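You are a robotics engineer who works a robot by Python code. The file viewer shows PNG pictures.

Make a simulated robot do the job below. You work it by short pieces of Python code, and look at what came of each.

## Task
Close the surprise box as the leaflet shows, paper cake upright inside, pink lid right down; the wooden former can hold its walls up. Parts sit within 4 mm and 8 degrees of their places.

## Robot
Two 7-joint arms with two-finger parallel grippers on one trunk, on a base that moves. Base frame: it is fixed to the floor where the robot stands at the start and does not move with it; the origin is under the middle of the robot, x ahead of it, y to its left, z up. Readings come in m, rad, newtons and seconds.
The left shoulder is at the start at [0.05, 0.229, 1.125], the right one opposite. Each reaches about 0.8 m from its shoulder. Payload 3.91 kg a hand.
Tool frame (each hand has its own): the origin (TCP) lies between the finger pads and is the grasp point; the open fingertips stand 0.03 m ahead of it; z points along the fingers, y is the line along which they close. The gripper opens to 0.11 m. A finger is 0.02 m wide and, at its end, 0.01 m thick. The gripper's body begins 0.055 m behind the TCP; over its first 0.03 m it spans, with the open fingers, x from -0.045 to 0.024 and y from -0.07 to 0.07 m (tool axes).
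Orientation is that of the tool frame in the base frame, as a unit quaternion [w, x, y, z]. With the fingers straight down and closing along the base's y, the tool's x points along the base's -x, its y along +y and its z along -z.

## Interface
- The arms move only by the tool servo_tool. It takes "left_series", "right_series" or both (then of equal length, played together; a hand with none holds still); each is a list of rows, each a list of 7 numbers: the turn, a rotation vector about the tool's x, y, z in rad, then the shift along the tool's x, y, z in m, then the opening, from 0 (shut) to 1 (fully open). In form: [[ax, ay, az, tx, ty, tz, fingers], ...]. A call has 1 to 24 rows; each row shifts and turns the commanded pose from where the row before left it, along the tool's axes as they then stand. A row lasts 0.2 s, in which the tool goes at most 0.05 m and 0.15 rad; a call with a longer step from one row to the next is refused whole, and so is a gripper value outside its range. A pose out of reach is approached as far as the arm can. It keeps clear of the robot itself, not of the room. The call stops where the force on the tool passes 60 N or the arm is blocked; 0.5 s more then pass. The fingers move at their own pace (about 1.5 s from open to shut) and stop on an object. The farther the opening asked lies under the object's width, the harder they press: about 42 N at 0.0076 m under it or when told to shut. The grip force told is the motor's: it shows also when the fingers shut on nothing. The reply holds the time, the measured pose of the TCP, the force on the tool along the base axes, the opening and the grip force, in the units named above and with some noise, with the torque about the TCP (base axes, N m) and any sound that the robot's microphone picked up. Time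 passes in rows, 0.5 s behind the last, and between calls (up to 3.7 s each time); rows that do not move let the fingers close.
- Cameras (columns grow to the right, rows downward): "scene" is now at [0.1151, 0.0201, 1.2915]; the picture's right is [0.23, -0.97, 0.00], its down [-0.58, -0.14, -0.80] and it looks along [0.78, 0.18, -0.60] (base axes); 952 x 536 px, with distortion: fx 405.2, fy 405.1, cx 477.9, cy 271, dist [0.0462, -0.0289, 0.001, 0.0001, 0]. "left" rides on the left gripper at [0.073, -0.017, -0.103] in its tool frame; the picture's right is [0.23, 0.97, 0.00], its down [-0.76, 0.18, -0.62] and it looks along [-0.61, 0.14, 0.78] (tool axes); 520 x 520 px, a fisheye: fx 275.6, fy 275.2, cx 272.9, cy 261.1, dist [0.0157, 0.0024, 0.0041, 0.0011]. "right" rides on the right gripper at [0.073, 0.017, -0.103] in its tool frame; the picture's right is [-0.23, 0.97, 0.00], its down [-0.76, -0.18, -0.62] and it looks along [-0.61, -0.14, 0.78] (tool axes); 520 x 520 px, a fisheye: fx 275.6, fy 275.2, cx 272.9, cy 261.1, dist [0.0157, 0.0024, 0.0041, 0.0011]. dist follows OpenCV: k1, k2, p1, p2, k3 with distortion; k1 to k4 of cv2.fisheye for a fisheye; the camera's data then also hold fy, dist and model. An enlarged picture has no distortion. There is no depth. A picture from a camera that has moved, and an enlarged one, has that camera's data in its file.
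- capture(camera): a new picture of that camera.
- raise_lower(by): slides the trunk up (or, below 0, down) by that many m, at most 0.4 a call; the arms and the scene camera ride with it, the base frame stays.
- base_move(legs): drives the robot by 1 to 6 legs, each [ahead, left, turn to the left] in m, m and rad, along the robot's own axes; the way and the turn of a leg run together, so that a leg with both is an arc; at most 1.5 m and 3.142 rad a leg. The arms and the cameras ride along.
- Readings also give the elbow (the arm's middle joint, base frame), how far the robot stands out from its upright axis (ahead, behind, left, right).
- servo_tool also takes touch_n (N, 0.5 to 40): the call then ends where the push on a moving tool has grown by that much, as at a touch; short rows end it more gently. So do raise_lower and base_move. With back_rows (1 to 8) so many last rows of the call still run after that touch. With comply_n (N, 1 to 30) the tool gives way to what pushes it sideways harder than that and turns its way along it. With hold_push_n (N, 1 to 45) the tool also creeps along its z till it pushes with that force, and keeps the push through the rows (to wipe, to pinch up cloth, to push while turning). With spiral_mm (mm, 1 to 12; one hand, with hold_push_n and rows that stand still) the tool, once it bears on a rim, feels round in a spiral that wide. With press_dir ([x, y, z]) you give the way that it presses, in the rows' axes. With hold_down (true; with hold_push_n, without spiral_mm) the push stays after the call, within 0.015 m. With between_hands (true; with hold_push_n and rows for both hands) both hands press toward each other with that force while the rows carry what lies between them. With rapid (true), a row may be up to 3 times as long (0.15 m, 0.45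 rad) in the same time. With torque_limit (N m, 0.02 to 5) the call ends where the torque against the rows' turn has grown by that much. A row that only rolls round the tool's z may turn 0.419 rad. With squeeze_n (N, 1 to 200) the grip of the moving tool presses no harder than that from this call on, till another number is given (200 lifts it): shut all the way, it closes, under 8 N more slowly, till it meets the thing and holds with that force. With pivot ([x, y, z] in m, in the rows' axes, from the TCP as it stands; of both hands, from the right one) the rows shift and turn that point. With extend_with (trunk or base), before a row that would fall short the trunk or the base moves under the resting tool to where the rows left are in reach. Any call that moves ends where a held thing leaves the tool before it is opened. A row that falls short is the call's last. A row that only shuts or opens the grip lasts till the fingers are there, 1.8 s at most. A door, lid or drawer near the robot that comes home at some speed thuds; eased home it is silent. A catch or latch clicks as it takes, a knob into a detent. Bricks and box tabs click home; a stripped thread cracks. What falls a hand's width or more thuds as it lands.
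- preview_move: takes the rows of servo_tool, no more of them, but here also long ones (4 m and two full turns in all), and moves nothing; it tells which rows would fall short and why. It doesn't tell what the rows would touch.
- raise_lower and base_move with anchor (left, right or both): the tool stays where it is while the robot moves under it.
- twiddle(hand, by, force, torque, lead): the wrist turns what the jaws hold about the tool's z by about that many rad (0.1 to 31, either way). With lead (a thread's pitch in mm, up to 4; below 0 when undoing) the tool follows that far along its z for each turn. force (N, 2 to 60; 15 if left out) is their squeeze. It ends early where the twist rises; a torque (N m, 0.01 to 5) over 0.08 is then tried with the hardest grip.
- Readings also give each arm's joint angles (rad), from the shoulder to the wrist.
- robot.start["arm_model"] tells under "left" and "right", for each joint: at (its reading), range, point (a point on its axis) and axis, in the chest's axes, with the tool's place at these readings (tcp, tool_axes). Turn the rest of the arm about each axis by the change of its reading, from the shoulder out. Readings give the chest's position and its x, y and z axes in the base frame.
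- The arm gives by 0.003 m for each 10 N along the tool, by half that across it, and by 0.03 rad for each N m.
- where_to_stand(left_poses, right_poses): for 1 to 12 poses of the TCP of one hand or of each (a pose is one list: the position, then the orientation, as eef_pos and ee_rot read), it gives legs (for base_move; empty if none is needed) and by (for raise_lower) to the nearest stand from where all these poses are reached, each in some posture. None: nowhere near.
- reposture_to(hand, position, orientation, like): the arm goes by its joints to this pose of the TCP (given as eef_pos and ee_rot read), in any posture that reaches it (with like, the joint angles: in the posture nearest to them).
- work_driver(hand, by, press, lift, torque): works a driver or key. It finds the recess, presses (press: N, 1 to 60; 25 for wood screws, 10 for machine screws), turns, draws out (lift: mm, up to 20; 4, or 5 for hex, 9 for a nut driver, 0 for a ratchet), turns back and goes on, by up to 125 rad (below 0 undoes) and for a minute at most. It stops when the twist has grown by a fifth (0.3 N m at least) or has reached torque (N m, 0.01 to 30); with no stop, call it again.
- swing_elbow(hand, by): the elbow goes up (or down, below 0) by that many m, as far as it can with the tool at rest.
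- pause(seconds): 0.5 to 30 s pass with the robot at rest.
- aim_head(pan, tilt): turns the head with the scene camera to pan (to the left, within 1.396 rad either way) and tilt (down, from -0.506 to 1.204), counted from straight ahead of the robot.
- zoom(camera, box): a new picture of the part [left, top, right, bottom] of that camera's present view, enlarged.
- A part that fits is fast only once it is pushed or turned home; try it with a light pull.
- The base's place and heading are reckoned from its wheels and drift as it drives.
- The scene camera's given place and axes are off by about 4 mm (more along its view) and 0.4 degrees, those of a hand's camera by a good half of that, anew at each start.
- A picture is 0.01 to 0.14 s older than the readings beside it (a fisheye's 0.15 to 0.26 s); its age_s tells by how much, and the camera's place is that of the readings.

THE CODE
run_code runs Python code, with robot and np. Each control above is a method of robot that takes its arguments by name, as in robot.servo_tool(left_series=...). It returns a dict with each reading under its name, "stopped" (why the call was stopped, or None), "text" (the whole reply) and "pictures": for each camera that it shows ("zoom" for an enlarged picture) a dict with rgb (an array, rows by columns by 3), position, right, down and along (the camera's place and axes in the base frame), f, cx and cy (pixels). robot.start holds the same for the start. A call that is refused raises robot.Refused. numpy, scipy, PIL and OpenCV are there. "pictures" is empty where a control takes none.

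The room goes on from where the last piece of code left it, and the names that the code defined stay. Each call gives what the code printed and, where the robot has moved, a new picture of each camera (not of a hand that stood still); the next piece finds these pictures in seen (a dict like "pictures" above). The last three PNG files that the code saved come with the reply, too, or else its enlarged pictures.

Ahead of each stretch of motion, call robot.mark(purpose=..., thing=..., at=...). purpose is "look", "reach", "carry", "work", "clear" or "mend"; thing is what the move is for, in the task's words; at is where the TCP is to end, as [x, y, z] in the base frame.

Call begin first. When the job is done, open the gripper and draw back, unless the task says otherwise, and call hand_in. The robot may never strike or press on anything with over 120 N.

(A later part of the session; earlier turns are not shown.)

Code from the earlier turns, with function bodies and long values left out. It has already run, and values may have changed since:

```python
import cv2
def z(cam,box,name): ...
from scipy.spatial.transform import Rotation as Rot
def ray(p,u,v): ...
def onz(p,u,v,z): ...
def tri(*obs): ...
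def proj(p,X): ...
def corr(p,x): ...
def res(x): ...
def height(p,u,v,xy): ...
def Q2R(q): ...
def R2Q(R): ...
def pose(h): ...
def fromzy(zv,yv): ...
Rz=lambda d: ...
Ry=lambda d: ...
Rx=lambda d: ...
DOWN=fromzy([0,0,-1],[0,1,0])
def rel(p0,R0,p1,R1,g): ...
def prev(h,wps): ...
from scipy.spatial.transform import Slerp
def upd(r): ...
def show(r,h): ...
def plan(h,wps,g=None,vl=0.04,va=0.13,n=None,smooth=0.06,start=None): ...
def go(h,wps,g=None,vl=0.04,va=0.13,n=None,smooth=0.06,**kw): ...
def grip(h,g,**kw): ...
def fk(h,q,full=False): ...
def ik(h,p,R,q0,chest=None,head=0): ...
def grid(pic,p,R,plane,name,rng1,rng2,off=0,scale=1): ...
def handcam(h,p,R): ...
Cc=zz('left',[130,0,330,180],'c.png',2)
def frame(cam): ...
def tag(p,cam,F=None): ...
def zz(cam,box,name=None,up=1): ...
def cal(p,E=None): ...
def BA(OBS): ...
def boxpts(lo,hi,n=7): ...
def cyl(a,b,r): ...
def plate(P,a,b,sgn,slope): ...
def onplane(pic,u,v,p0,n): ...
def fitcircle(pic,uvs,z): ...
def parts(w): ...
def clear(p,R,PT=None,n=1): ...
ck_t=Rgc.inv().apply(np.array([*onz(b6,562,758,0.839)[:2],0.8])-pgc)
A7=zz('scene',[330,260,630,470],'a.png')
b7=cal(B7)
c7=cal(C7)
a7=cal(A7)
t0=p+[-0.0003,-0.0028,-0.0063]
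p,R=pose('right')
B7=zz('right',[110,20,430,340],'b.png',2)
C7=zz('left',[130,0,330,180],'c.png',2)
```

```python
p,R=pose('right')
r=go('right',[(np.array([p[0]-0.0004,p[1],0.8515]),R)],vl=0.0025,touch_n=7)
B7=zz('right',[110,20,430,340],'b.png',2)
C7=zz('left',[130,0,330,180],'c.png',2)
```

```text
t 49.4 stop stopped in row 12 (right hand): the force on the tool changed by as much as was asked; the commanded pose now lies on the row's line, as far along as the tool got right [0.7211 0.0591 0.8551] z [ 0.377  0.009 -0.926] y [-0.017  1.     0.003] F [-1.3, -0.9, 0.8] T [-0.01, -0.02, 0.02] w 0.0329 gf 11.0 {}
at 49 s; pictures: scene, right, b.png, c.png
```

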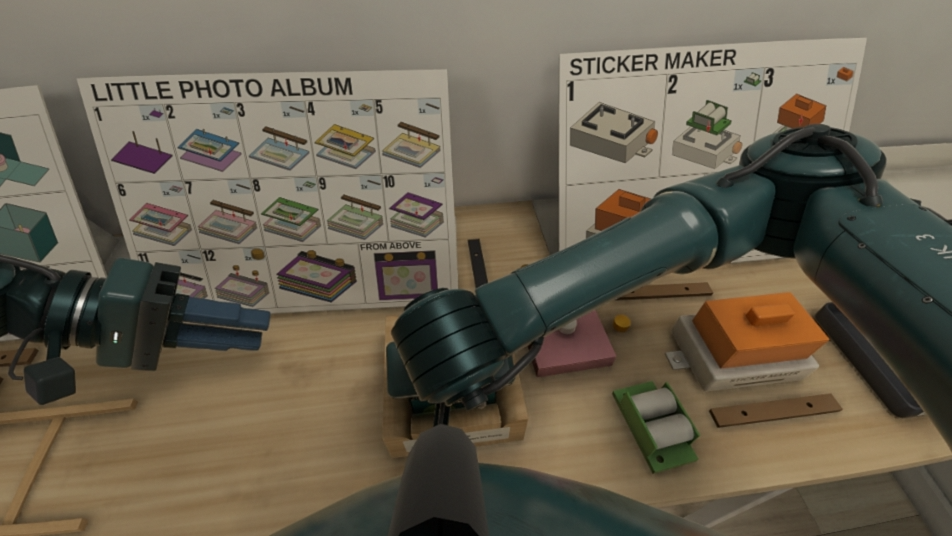

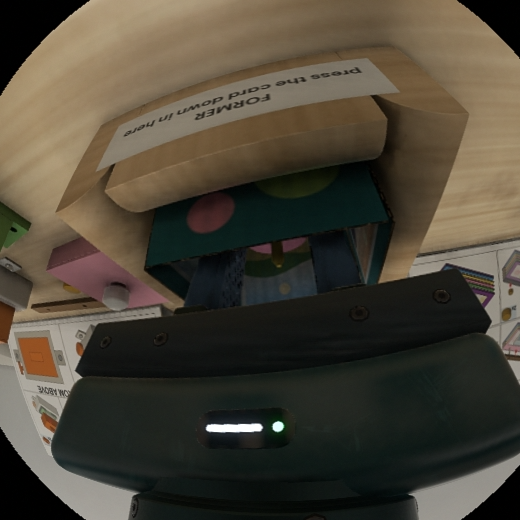

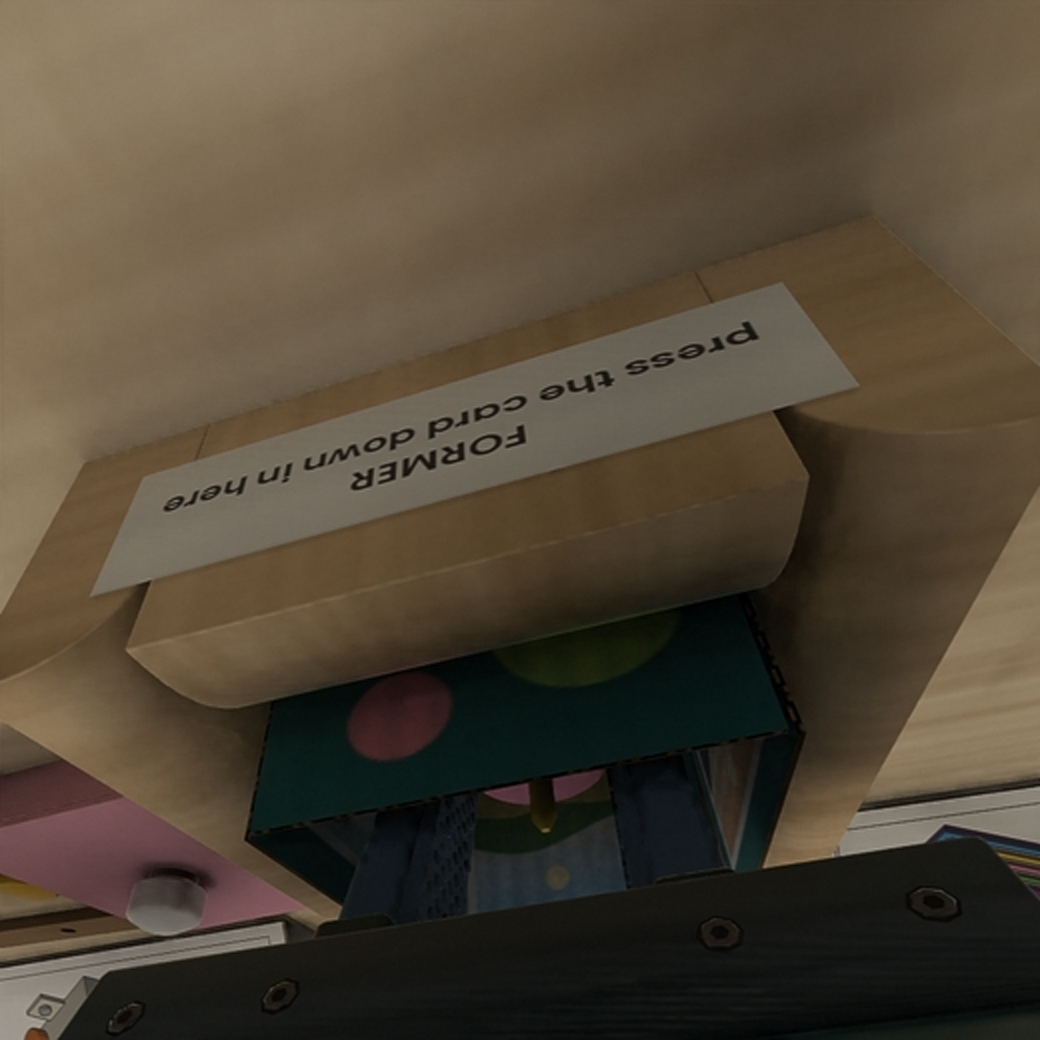

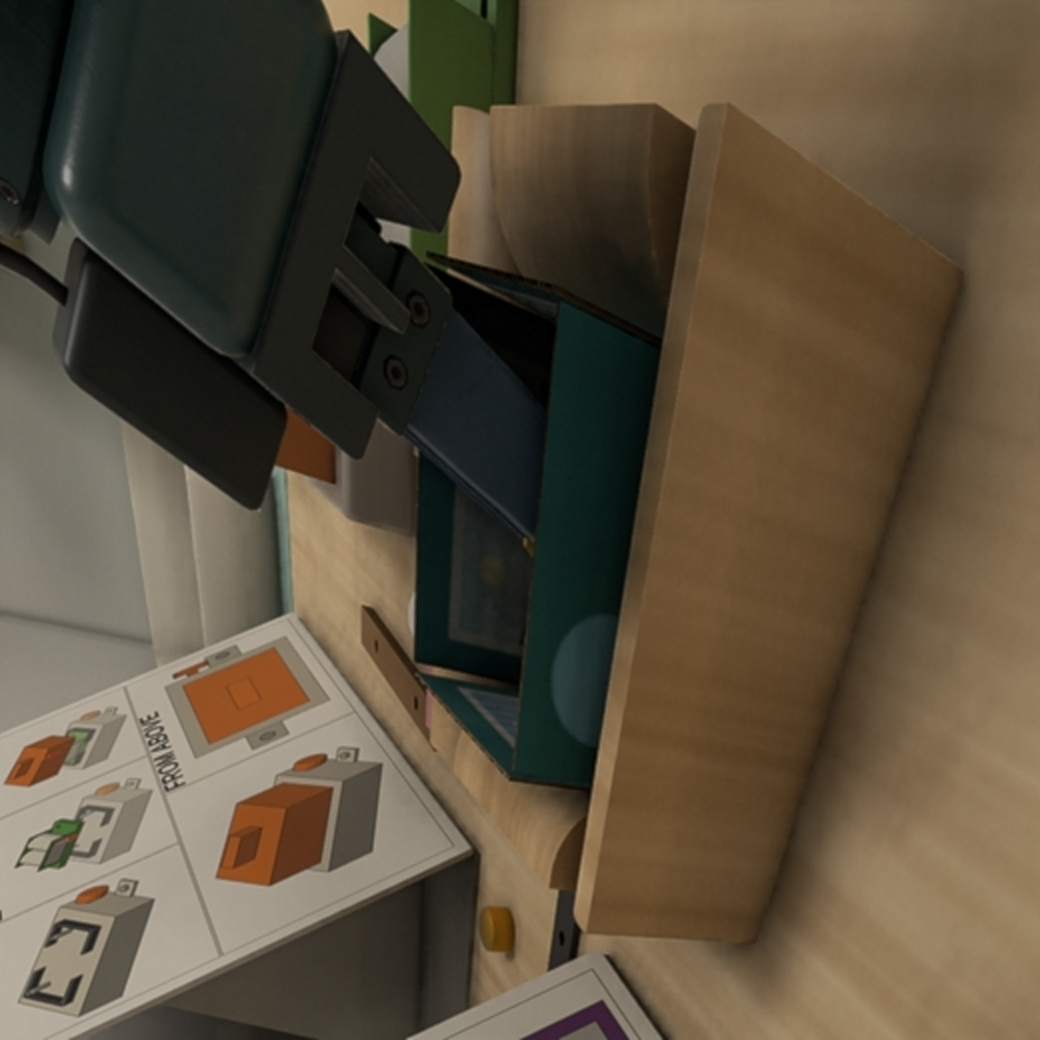

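```python
p,R=pose('right')
robot.mark(purpose='clear',thing='paper cake',at=[float(p[0]),float(p[1]),0.93])
r=grip('right',0.40)
r=go('right',[(p+[0,0,0.072],R)],vl=0.015)
robot.mark(purpose='reach',thing='pink lid',at=[0.782,-0.091,0.856])
Rl=Rz(3.5)*DOWN
r=go('right',[(np.array([0.735,0.025,0.95]),Slerp([0,1],Rot.concatenate([R,Rl]))(0.25)),(np.array([0.782,-0.091,0.92]),Rl)],vl=0.03)
A8=zz('scene',[370,310,540,460],'a.png')
B8=zz('right',[110,0,430,320],'b.png',2)
C8=zz('left',[130,0,330,180],'c.png',2)
```

```text
t 50.0 stop None right [0.7211 0.059  0.8551] z [ 0.377  0.006 -0.926] y [-0.013  1.     0.002] F [-0.8, -0.1, -0.7] T [-0.03, 0.03, 0.01] w 0.0437 gf 0.0 {}
t 51.8 stop None right [0.7212 0.0583 0.9263] z [ 0.375  0.012 -0.927] y [-0.025  1.     0.003] F [0.4, 0.2, -0.4] T [-0.02, 0.0, 0.02] w 0.0438 gf 0.0 {}
t 53.9 stop None right [ 0.7807 -0.0909  0.9189] z [ 0.004  0.004 -1.   ] y [-0.056  0.998  0.004] F [-1.1, -0.1, 0.4] T [0.02, 0.0, 0.0] w 0.0438 gf 0.0 {}
at 54 s; pictures: scene, right, a.png, b.png, c.png
```

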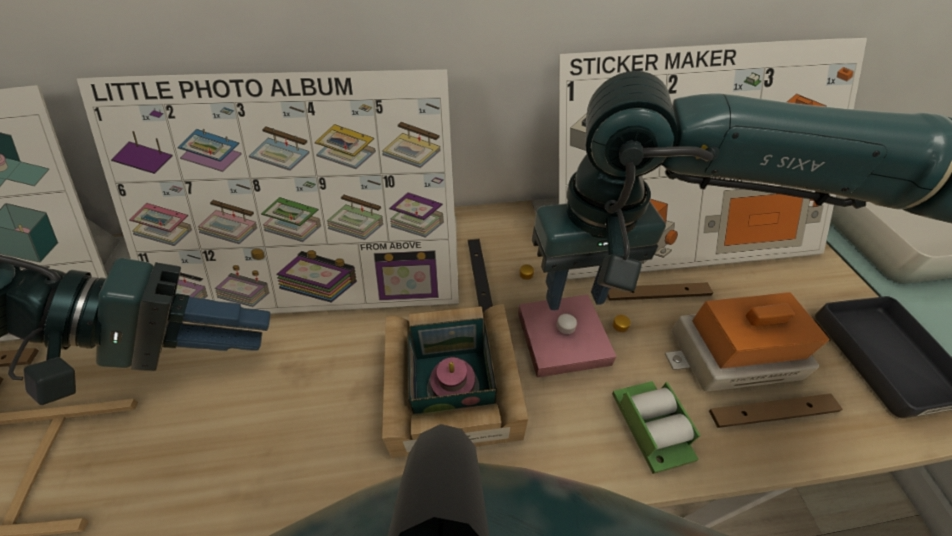

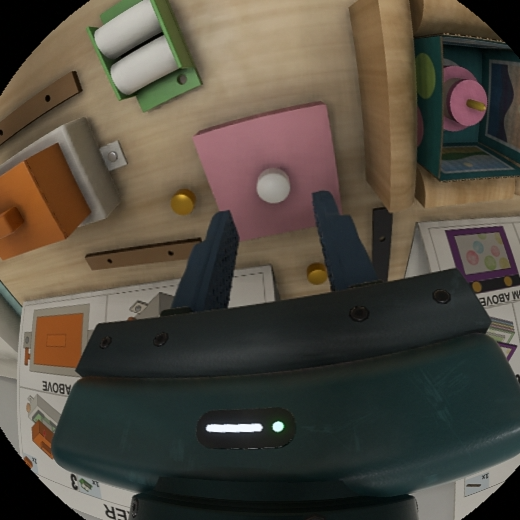

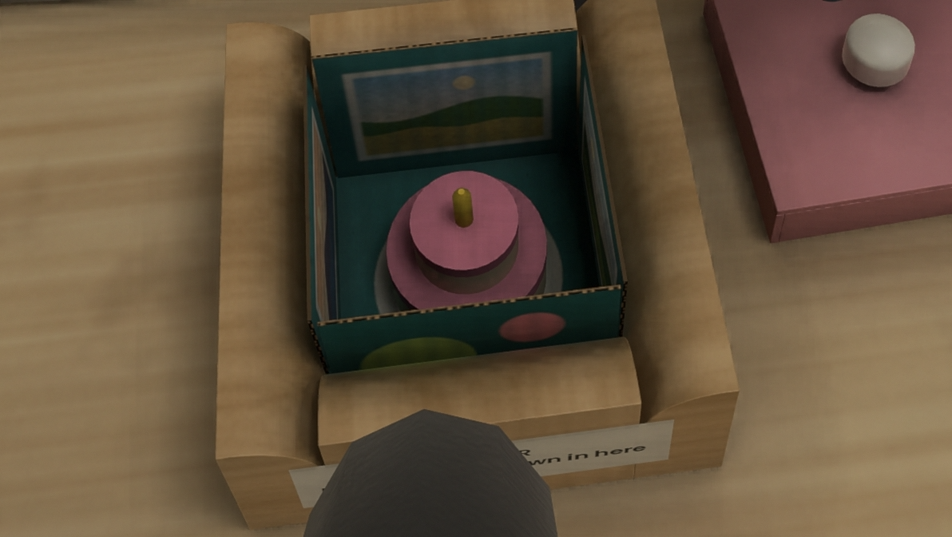

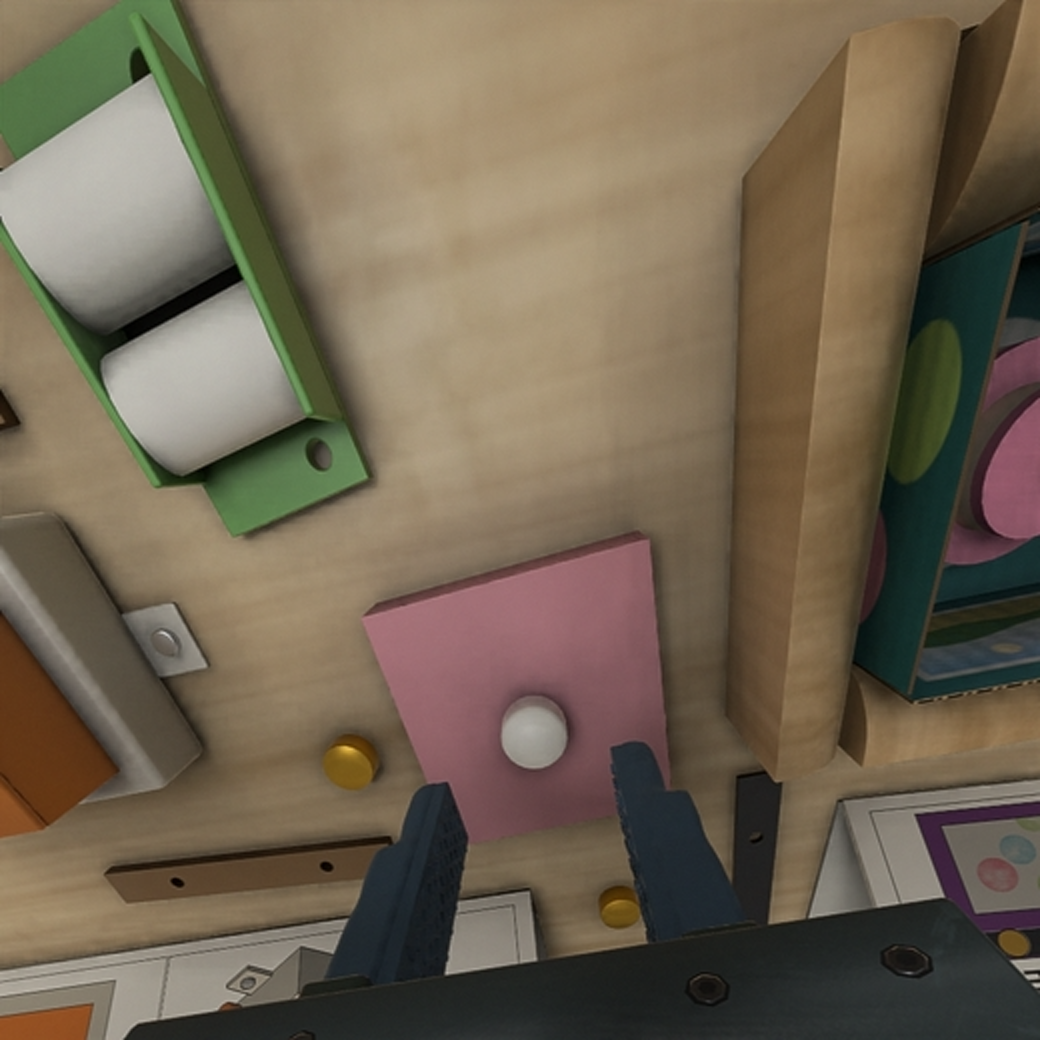

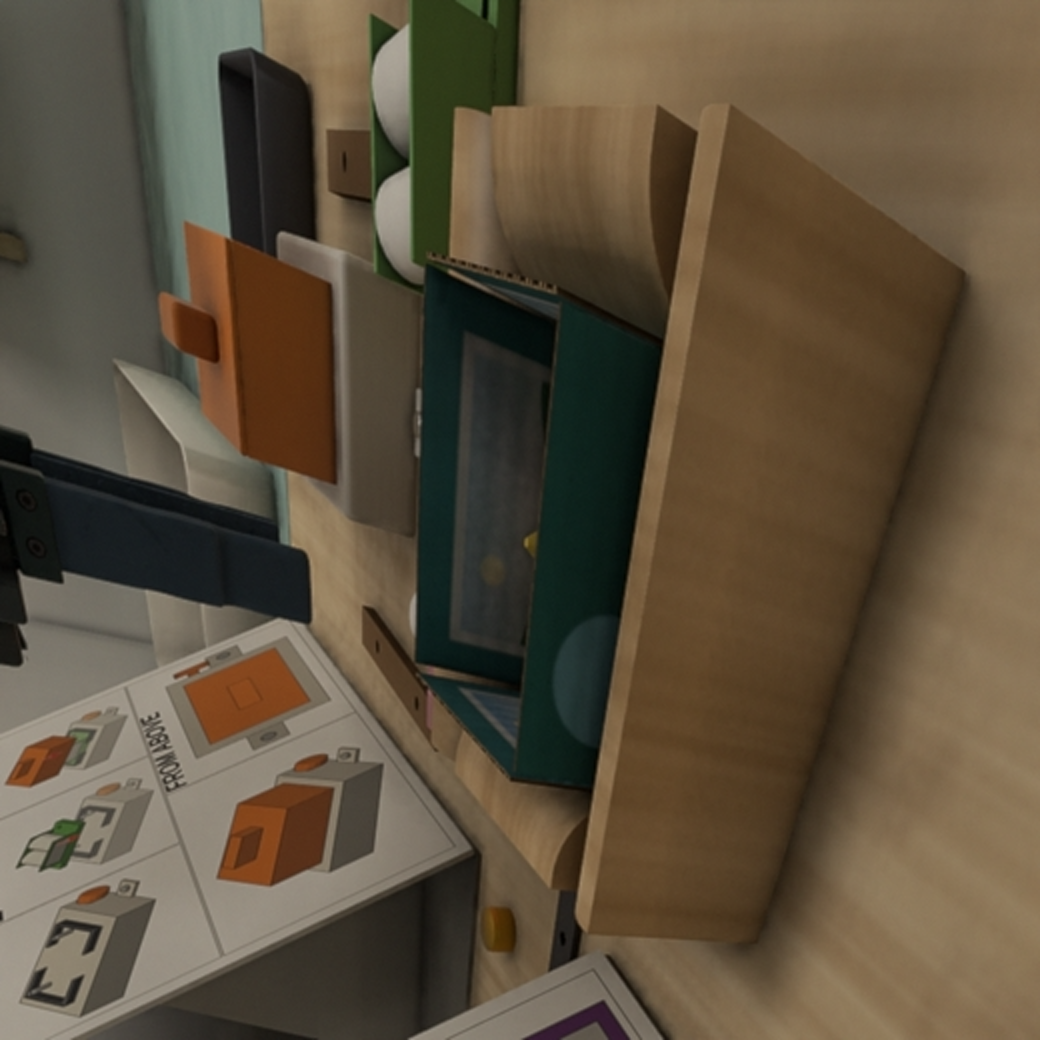

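```python
B9=zz('right',[400,20,520,200],'a.png',2)
B10=zz('right',[180,85,360,255],'b.png',2)
A9=zz('scene',[500,285,640,385],'c.png')
```

```text
at 54 s; pictures: a.png, b.png, c.png
```

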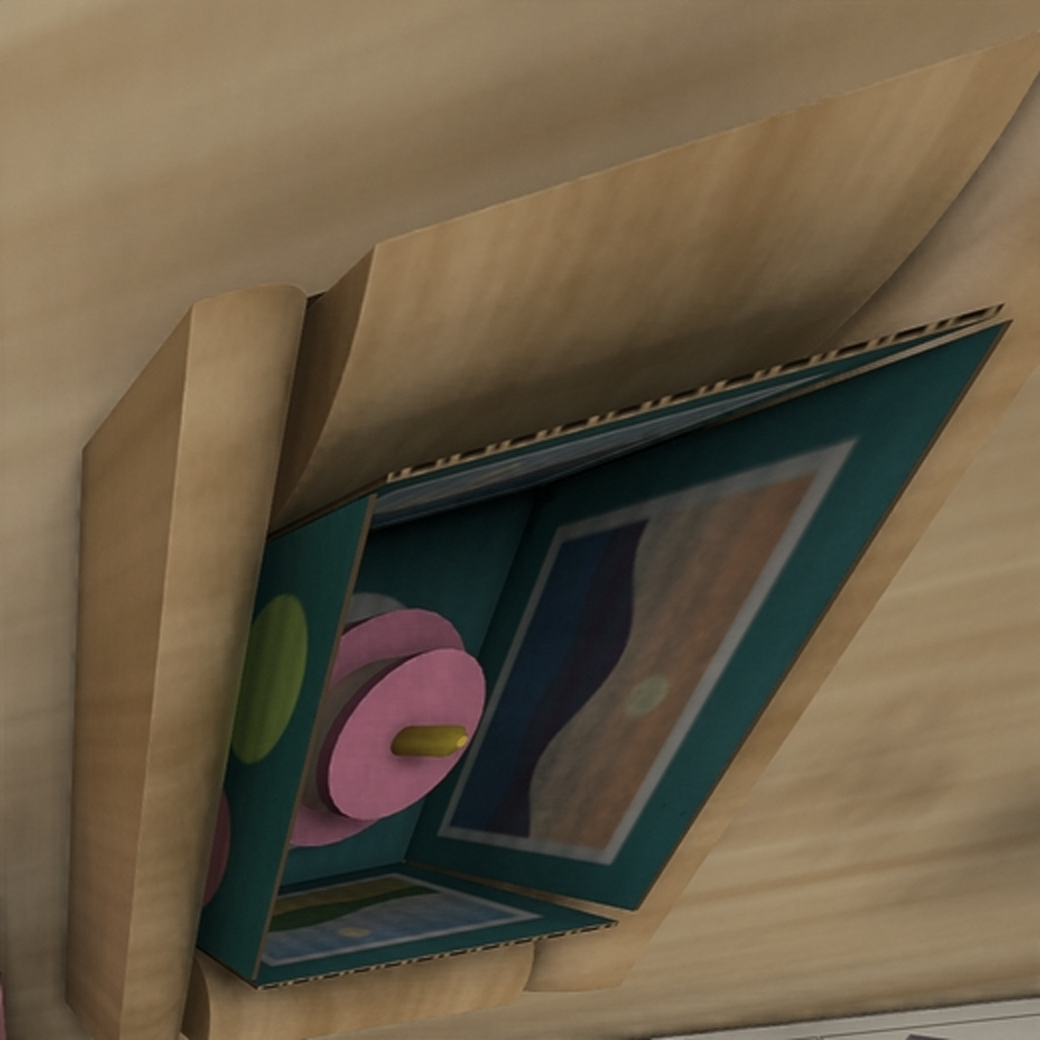

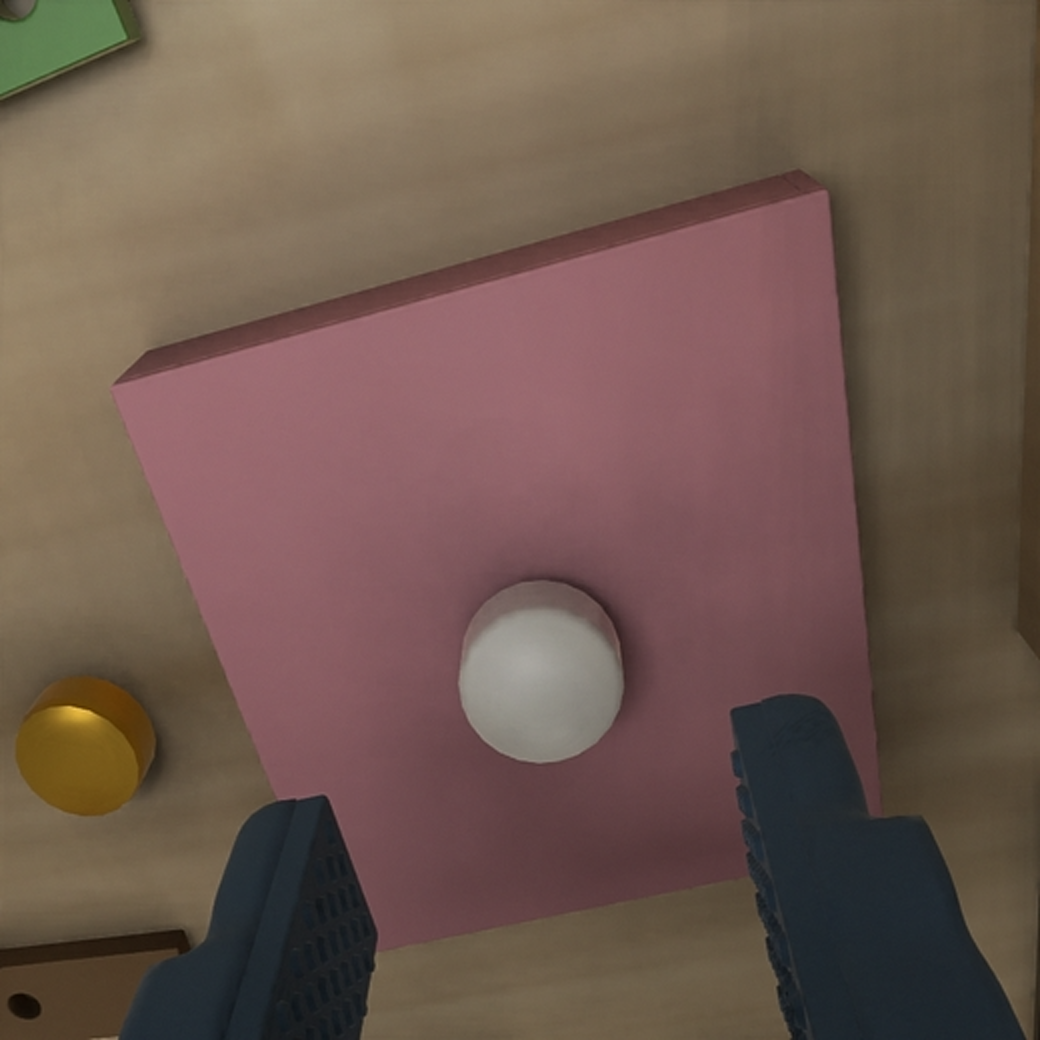

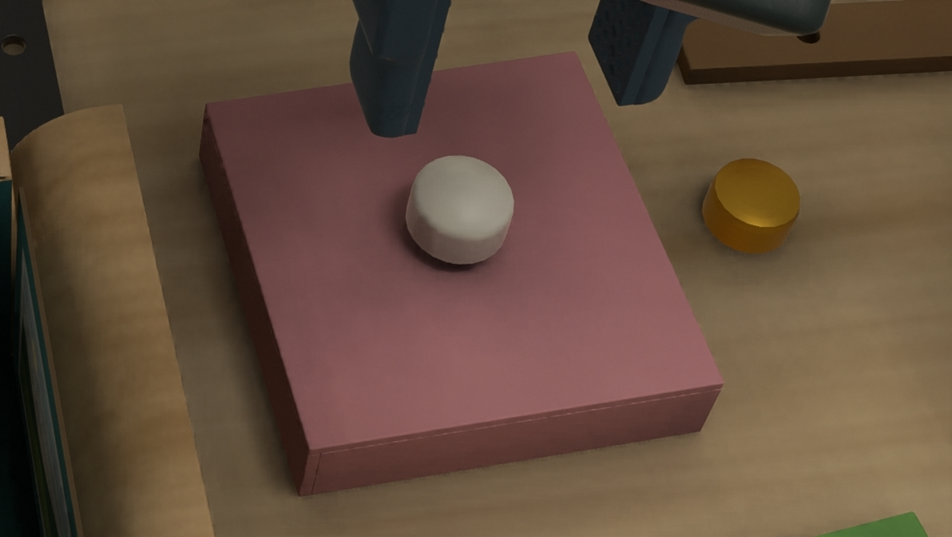

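```python
a8,b9,b10,a9,c8=map(cal,(A8,B9,B10,A9,C8))
rim={'nearL':[(a8,319,323),(b9,1003,305),(c8,556,286)],'nearR':[(a8,622,288),(b9,389,474),(c8,428,254)],
'farL':[(a8,314,55),(b9,617,925),(c8,513,781)],'farR':[(a8,576,28),(b9,256,989),(c8,421,675)],
'leftN':[(a8,309,322),(b9,1013,320),(c8,562,301)],'leftF':[(a8,306,66),(b9,639,909),(c8,515,779)],
'rightN':[(a8,627,282),(b9,370,497),(c8,426,266)],'rightF':[(a8,581,40),(b9,251,978),(c8,415,662)]}
RM={}
for k,v in rim.items(): t=tri(*v);RM[k]=t[0];print(k,t)
BC=np.mean(list(RM.values()),0);print('centre',BC)
d=RM['farL']+RM['farR']-RM['nearL']-RM['nearR'];print(np.linalg.norm(d)/2,np.degrees(np.arctan2(d[1],d[0])))
d=RM['leftN']+RM['leftF']-RM['rightN']-RM['rightF'];print(np.linalg.norm(d)/2,np.degrees(np.arctan2(-d[0],d[1])))
print('candle',tri((a8,461,191),(b9,463,742),(c8,525,543)),'tier2',tri((a8,464,220),(b9,403,742)))
print('floor corners',onz(a8,337,177,0.8015),onz(a8,579,151,0.8015),onz(b9,543,488,0.8015),onz(b9,405,861,0.8015))
LN=tri((a9,309,448),(b10,829,190));RN=tri((a9,724,383),(b10,112,386));print(LN,RN,tri((a9,300,496),(b10,799,170)))
zl=(LN[0][2]+RN[0][2])/2
LP=[onz(a9,*q,zl) for q in[(309,448),(724,383),(576,52),(207,104)]];print(LP,np.mean(LP,0))
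d=LN[0]-RN[0];print(np.linalg.norm(d),np.degrees(np.arctan2(-d[0],d[1])))
d=onz(b10,880,800,zl)-onz(b10,829,190,zl)+onz(b10,274,797,zl)-onz(b10,112,386,zl);print(np.degrees(np.arctan2(d[1],d[0])),onz(b10,560,912,zl))
print('skirt',np.linalg.norm(onz(a9,300,496,0.8)-onz(a9,313,494,0.8)))
print('knob',tri((a9,462,196),(b10,541,684)),np.linalg.norm(onz(b10,459,680,0.838)-onz(b10,624,680,0.838)))
```

```text
nearL (array([0.6837, 0.1017, 0.8733]), [0.0004, 0.0012, 0.001])
nearR (array([0.6854, 0.0157, 0.8728]), [0.0005, 0.0012, 0.0008])
farL (array([0.7747, 0.1034, 0.8729]), [0.0004, 0.0009, 0.0007])
farR (array([0.7763, 0.0177, 0.8722]), [0.0007, 0.0013, 0.0011])
leftN (array([0.6852, 0.1048, 0.8729]), [0.0008, 0.0015, 0.0009])
leftF (array([0.7719, 0.1062, 0.873 ]), [0.0012, 0.0004, 0.0008])
rightN (array([0.6875, 0.0138, 0.8724]), [0.0008, 0.0013, 0.0008])
rightF (array([0.7726, 0.016 , 0.8727]), [0.0019, 0.0017, 0.001])
centre [0.7297 0.0599 0.8728]
0.09095008118395523 1.1386809751470555
0.09060560457814706 0.9380330140084825
candle (array([0.7297, 0.0594, 0.8579]), [0.0009, 0.0013, 0.0008]) tier2 (array([0.7307, 0.0603, 0.8371]), [0.0008, 0.0008])
floor corners [0.7703 0.1046 0.8015] [0.7713 0.0175 0.8015] [0.6867 0.1015 0.8015] [0.7726 0.1033 0.8015]
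(array([ 0.7323, -0.045 ,  0.8177]), [0.0005, 0.0005]) (array([ 0.7391, -0.1454,  0.8151]), [0.0003, 0.0003]) (array([ 0.7322, -0.0453,  0.7945]), [0.0006, 0.0006])
[array([ 0.7326, -0.0456,  0.8164]), array([ 0.7384, -0.1452,  0.8164]), array([ 0.8375, -0.1389,  0.8164]), array([ 0.8314, -0.0395,  0.8164])] [ 0.785  -0.0923  0.8164]
0.10069501925360728 3.8926333055825357
3.2886395285364016 [ 0.8365 -0.0967  0.8164]
skirt 0.0031162920235028686
knob (array([ 0.7851, -0.0917,  0.834 ]), [0.0002, 0.0002]) 0.023796045882380008
at 54 s; pictures: none, as the robot has not moved
```

```python
zl=0.8215
a=onz(b10,829,190,zl);b=onz(b10,112,386,zl);w=np.linalg.norm(a-b);d=(a-b)/w;ly=np.degrees(np.arctan2(-d[0],d[1]))
LC=(a+b)/2+Rz(ly).apply([w/2,0,0]);print(a,b,w,ly,LC,onz(b10,541,684,0.838),np.mean([onz(a9,*q,zl) for q in[(309,448),(724,383),(576,52),(207,104)]],0))
gl=np.array([LC[0],LC[1],0.8545]);Rl=Rz(ly)*DOWN
robot.mark(purpose='reach',thing='pink lid',at=[float(v) for v in gl])
r=go('right',[(gl,Rl)],g=0.36,vl=0.013)
B11=zz('right',[140,60,400,320],'b.png',2)
A11=zz('scene',[500,285,640,385],'c.png')
```

```text
[ 0.7321 -0.0453  0.8215] [ 0.7382 -0.1431  0.8215] 0.09793054855877859 3.5292318735786017 [ 0.784  -0.0912  0.8215] [ 0.7836 -0.0913  0.838 ] [ 0.7818 -0.0907  0.8215]
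t 55.7 stop None right [ 0.7857 -0.0918  0.8543] z [-0.002 -0.    -1.   ] y [-0.064  0.998  0.   ] F [-0.2, 0.1, -0.5] T [-0.03, -0.01, -0.02] w 0.0407 gf 0.2 {}
at 56 s; pictures: scene, right, b.png, c.png
```

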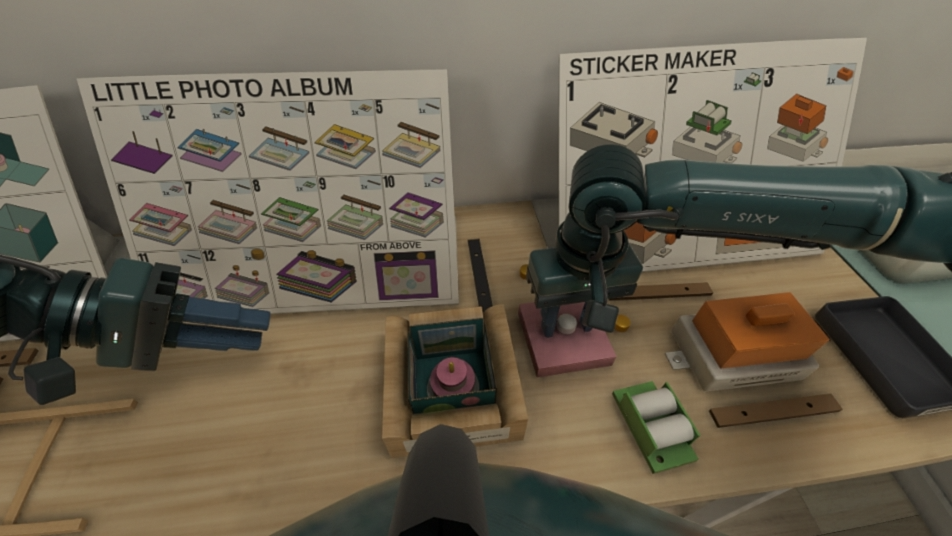

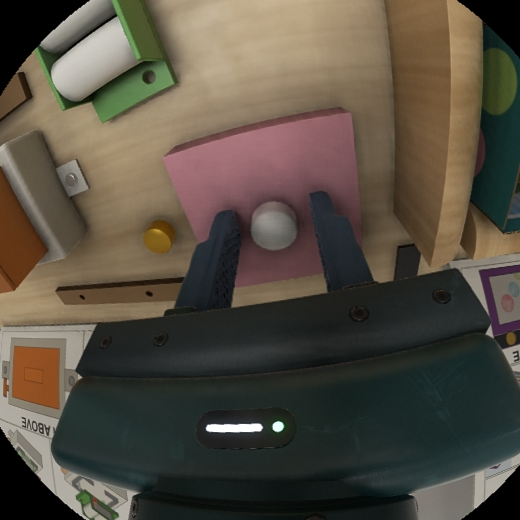

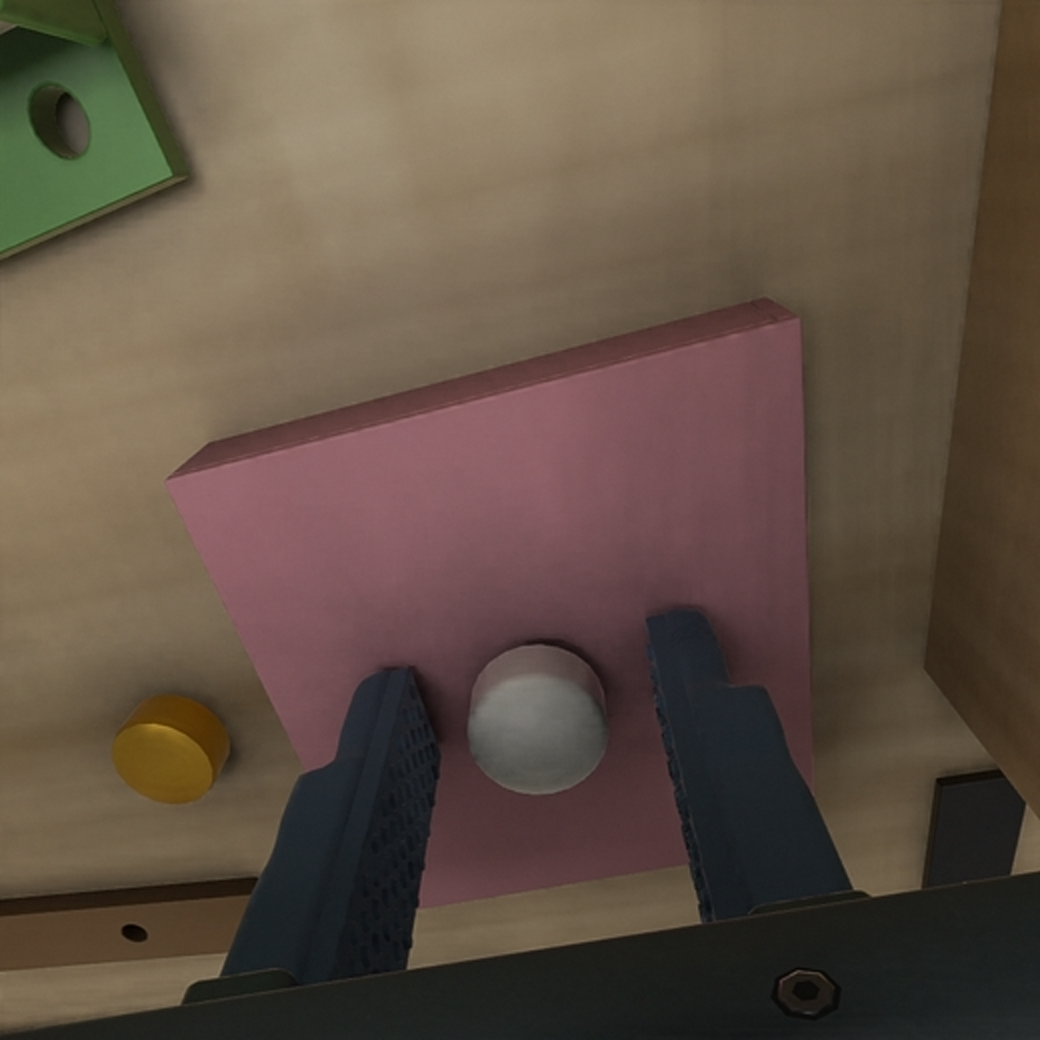

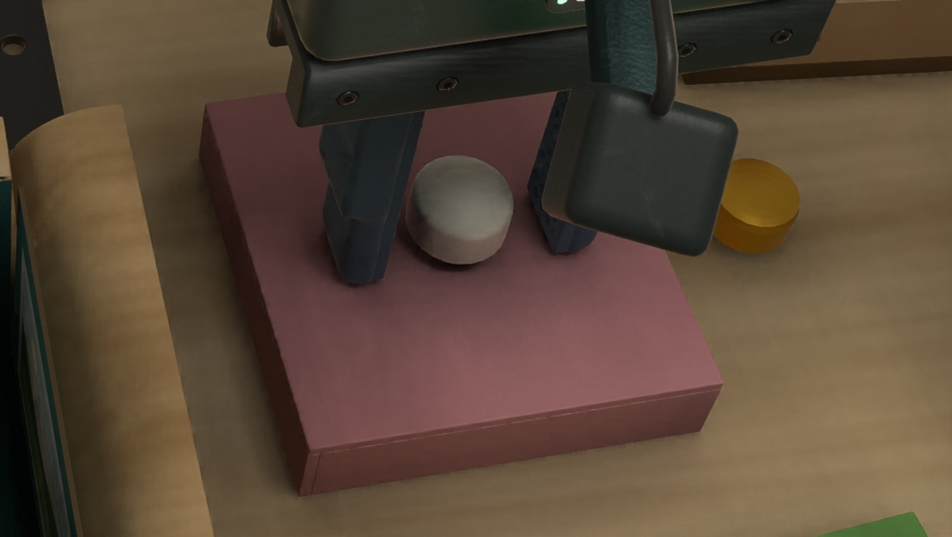

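```python
r=grip('right',0.0,squeeze_n=25)
pgl,Rgl=pose('right')
B12=zz('right',[140,60,400,320],None,2)
assert 0.018<r['right_width']<0.027
Rb=Rz(1.05-ly)*Rgl
tgt=np.array([BC[0]+0.0008,BC[1],pgl[2]+0.0775])
robot.mark(purpose='carry',thing='pink lid',at=[float(tgt[0]),float(tgt[1]),0.908])
r=go('right',[(pgl+[0,0,0.095],Rgl),(pgl+[-0.005,0.015,0.108],Rgl),(tgt+[0,0,0.026],Rb),(tgt,Rb)],vl=0.02,smooth=0.04)
A13=zz('scene',[370,310,540,460],'a.png')
B13=zz('right',[140,60,400,320],'b.png',2)
C13=zz('left',[130,0,330,180],'c.png',2)
```

```text
t 56.6 stop None right [ 0.7853 -0.0915  0.8544] z [-0.002 -0.    -1.   ] y [-0.064  0.998  0.   ] F [-0.4, -0.3, 0.6] T [0.01, -0.03, -0.01] w 0.0225 gf 19.7 {}
t 60.5 stop None right [0.73   0.0607 0.9313] z [-0.004 -0.002 -1.   ] y [-0.016  1.    -0.002] F [-0.3, -1.2, 0.1] T [0.02, 0.0, 0.04] w 0.0222 gf 24.7 {}
at 60 s; pictures: scene, right, a.png, b.png, c.png
```

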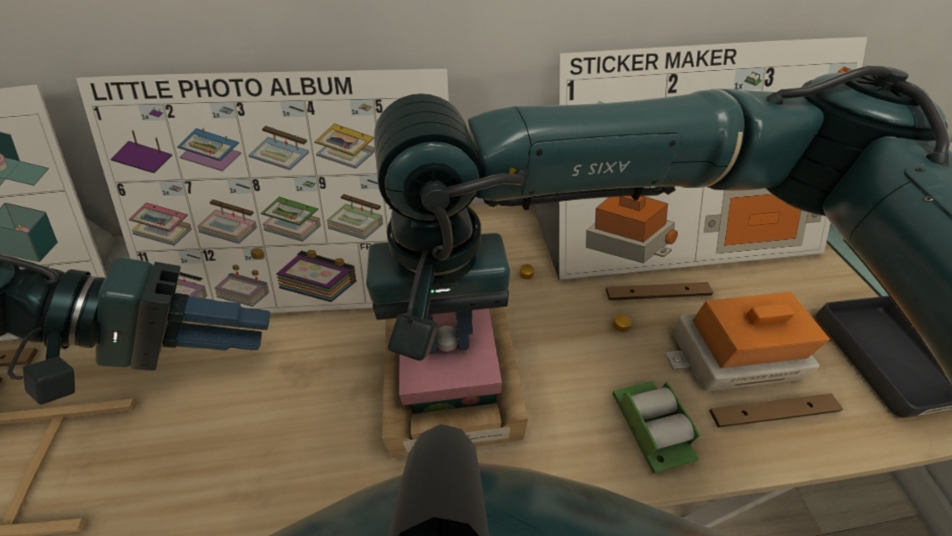

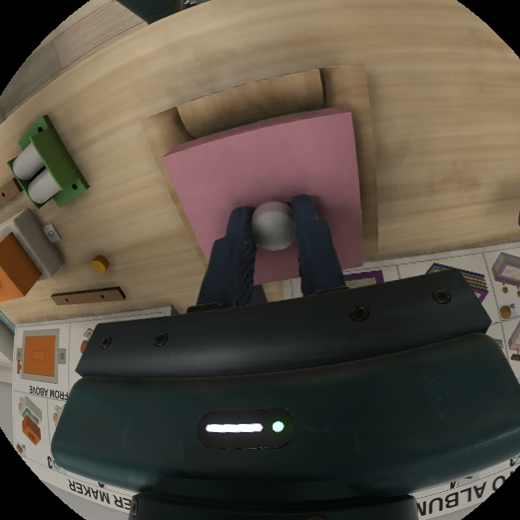

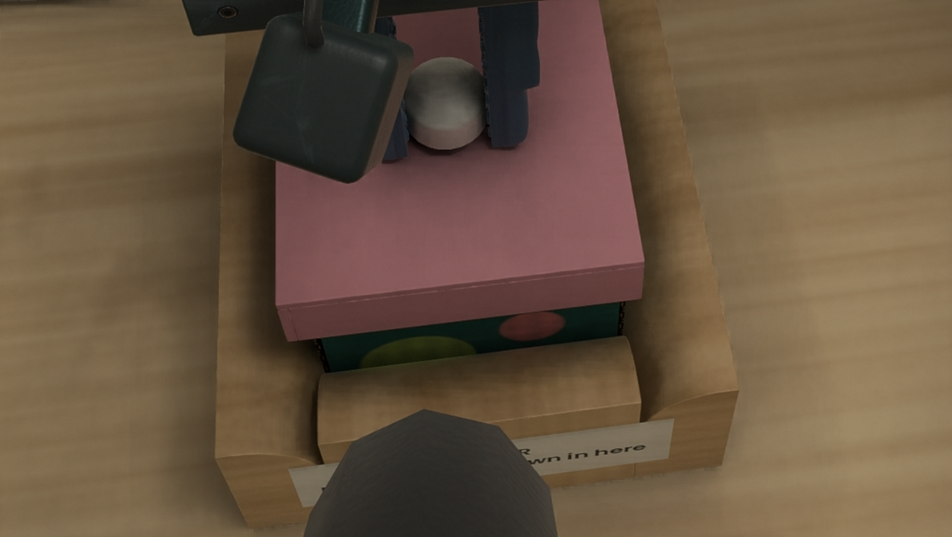

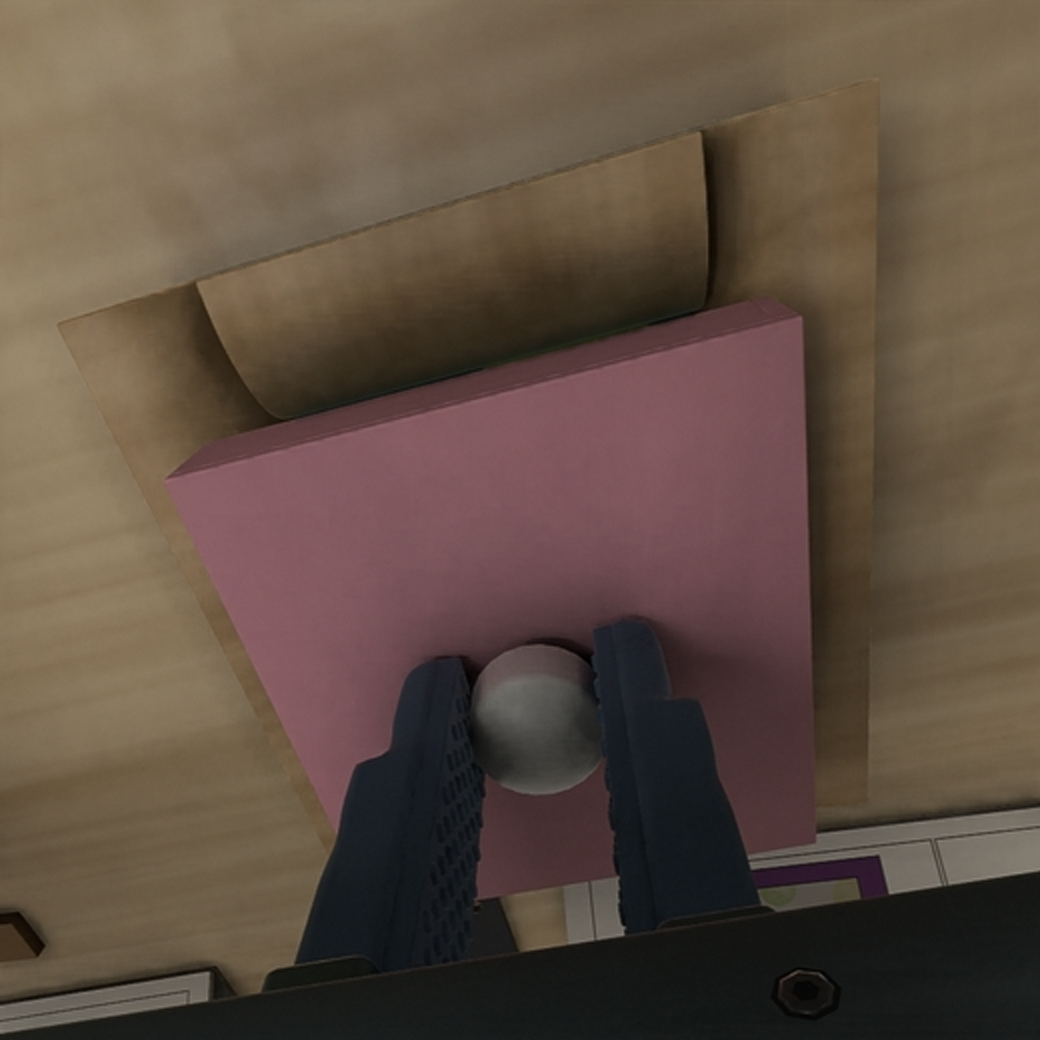

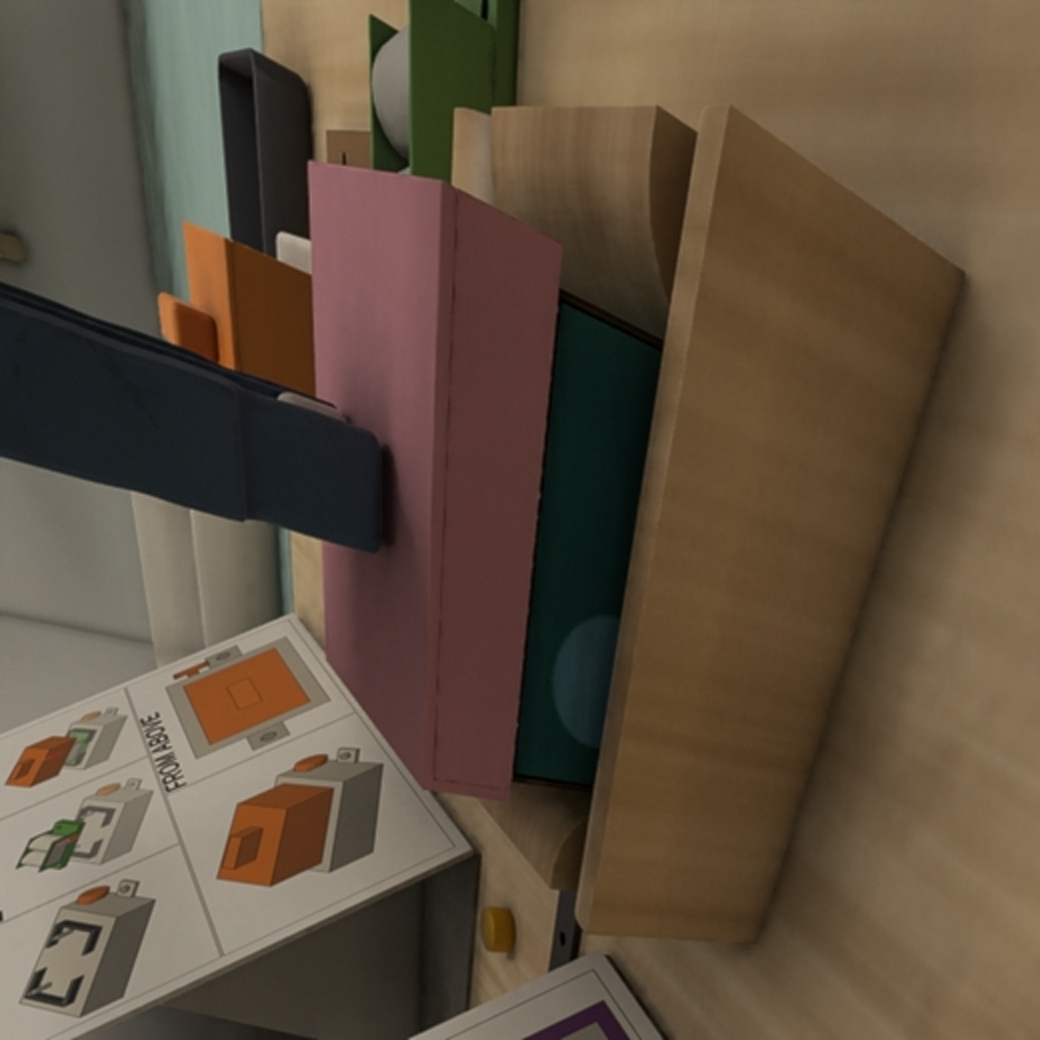

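```python
b13=cal(B13)
def shift(p0,p1,box):
    l_,t_,r_,b_=box;g=lambda p:cv2.cvtColor(p['rgb'][t_:b_,l_:r_],cv2.COLOR_RGB2GRAY).astype(np.float32)
    return np.array(cv2.phaseCorrelate(g(p0),g(p1),cv2.createHanningWindow((r_-l_,b_-t_),cv2.CV_32F))[0])
sA=(shift(A8,A13,(180,400,330,535))+shift(A8,A13,(580,350,780,500)))/2;sC=shift(C8,C13,(640,60,1000,400));print(sA,sC)
ta=lambda u,v:(a8,u-sA[0],v-sA[1]);tc=lambda u,v:(c8,u-sC[0],v-sC[1])
R2={k:tri(v[0],v[2])[0] for k,v in rim.items()}
for k in R2: print(k,R2[k])
print('rim centre',np.mean(list(R2.values()),0))
print('lid NL top',tri(ta(277,303),tc(444,180)),'NR top',tri(ta(644,260),tc(308,160)),'NL bot',tri(ta(287,341),tc(562,245)))
nl=tri(ta(287,341),tc(562,245))[0];zb=nl[2]
nr=onz(*ta(641,298),zb);nl2=onz(*ta(287,341),zb);d=nl2-nr;print('bottom',nl2,nr,np.linalg.norm(d),np.degrees(np.arctan2(-d[0],d[1])))
d=onz(a8,319,323,0.873)-onz(a8,622,288,0.873);print('rim yaw scene',np.degrees(np.arctan2(-d[0],d[1])))
ny=Rz(1).apply([0,1,0])
print('left cam: lid',onplane(*tc(562,245),nl,ny),onplane(*tc(510,800),nl,ny),'rim',onplane(c8,556,286,R2['nearL'],ny),onplane(c8,513,781,R2['nearL'],ny))
print('scene rim sides',onz(a8,308,322,0.873),onz(a8,627,282,0.873))
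p,R=pose('right');zt=p[2]-0.033
Lp=[onz(b13,*q,zt) for q in[(802,317),(166,479),(816,843)]];Fp=[onz(b13,*q,0.8588) for q in[(878,79),(58,325),(868,803)]]
print(Lp,(Lp[1]+Lp[2])/2);print(Fp,(Fp[1]+Fp[2])/2)
for P in(Lp,Fp):
    d=P[0]-P[1];e=P[2]-P[0];print(np.degrees(np.arctan2(-d[0],d[1])),np.degrees(np.arctan2(e[1],e[0])))
```

```text
[-0.2156 -0.5619] [-0.2139  0.0524]
nearL [0.683 0.102 0.874]
nearR [0.6847 0.0159 0.8732]
farL [0.7741 0.1036 0.8731]
farR [0.7753 0.0185 0.8727]
leftN [0.6843 0.1048 0.8734]
leftF [0.7717 0.1063 0.873 ]
rightN [0.6866 0.0141 0.873 ]
rightF [0.7713 0.0175 0.8737]
rim centre [0.7289 0.0603 0.8733]
lid NL top (array([0.6778, 0.11  , 0.8992]), [0.0005, 0.0005]) NR top (array([0.6792, 0.0114, 0.8997]), [0.0003, 0.0003]) NL bot (array([0.6776, 0.1104, 0.8768]), [0.0001, 0.0001])
bottom [0.6775 0.1104 0.8768] [0.6793 0.0112 0.8768] 0.0991606241631844 0.987498968319713
rim yaw scene 0.6763299338782284
left cam: lid [0.6777 0.1104 0.8768] [0.7759 0.1121 0.8766] rim [0.6828 0.102  0.8739] [0.774  0.1036 0.8729]
scene rim sides [0.6843 0.1052 0.873 ] [0.6864 0.0142 0.873 ]
[array([0.6793, 0.1097, 0.8983]), array([0.6807, 0.0111, 0.8983]), array([0.7782, 0.1113, 0.8983])] [0.7295 0.0612 0.8983]
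[array([0.6558, 0.1313, 0.8588]), array([ 0.659 , -0.0143,  0.8588]), array([0.8024, 0.1348, 0.8588])] [0.7307 0.0602 0.8588]
0.8265254031664802 0.9403770753709679
1.2394498235711167 1.3349154527982305
at 60 s; pictures: none, as the robot has not moved
```

```python
p,R=pose('right');R1=Rz(0.25)*R
robot.mark(purpose='work',thing='pink lid',at=[float(p[0]+0.0015),float(p[1]-0.0011),0.908])
r=go('right',[(p+[0.0015,-0.0011,-0.001],R1),(p+[0.0015,-0.0011,-0.011],R1)],vl=0.0013,smooth=0.02,touch_n=3.5)
A14=zz('scene',[370,310,540,460],'a.png')
C14=zz('left',[130,0,330,180],'c.png',2)
```

```text
t 63.3 stop None right [0.7313 0.06   0.9207] z [-0.004 -0.004 -1.   ] y [-0.026  1.    -0.004] F [0.2, -0.1, -0.1] T [-0.02, -0.01, -0.04] w 0.0222 gf 24.8 {}
at 63 s; pictures: scene, right, a.png, c.png
```

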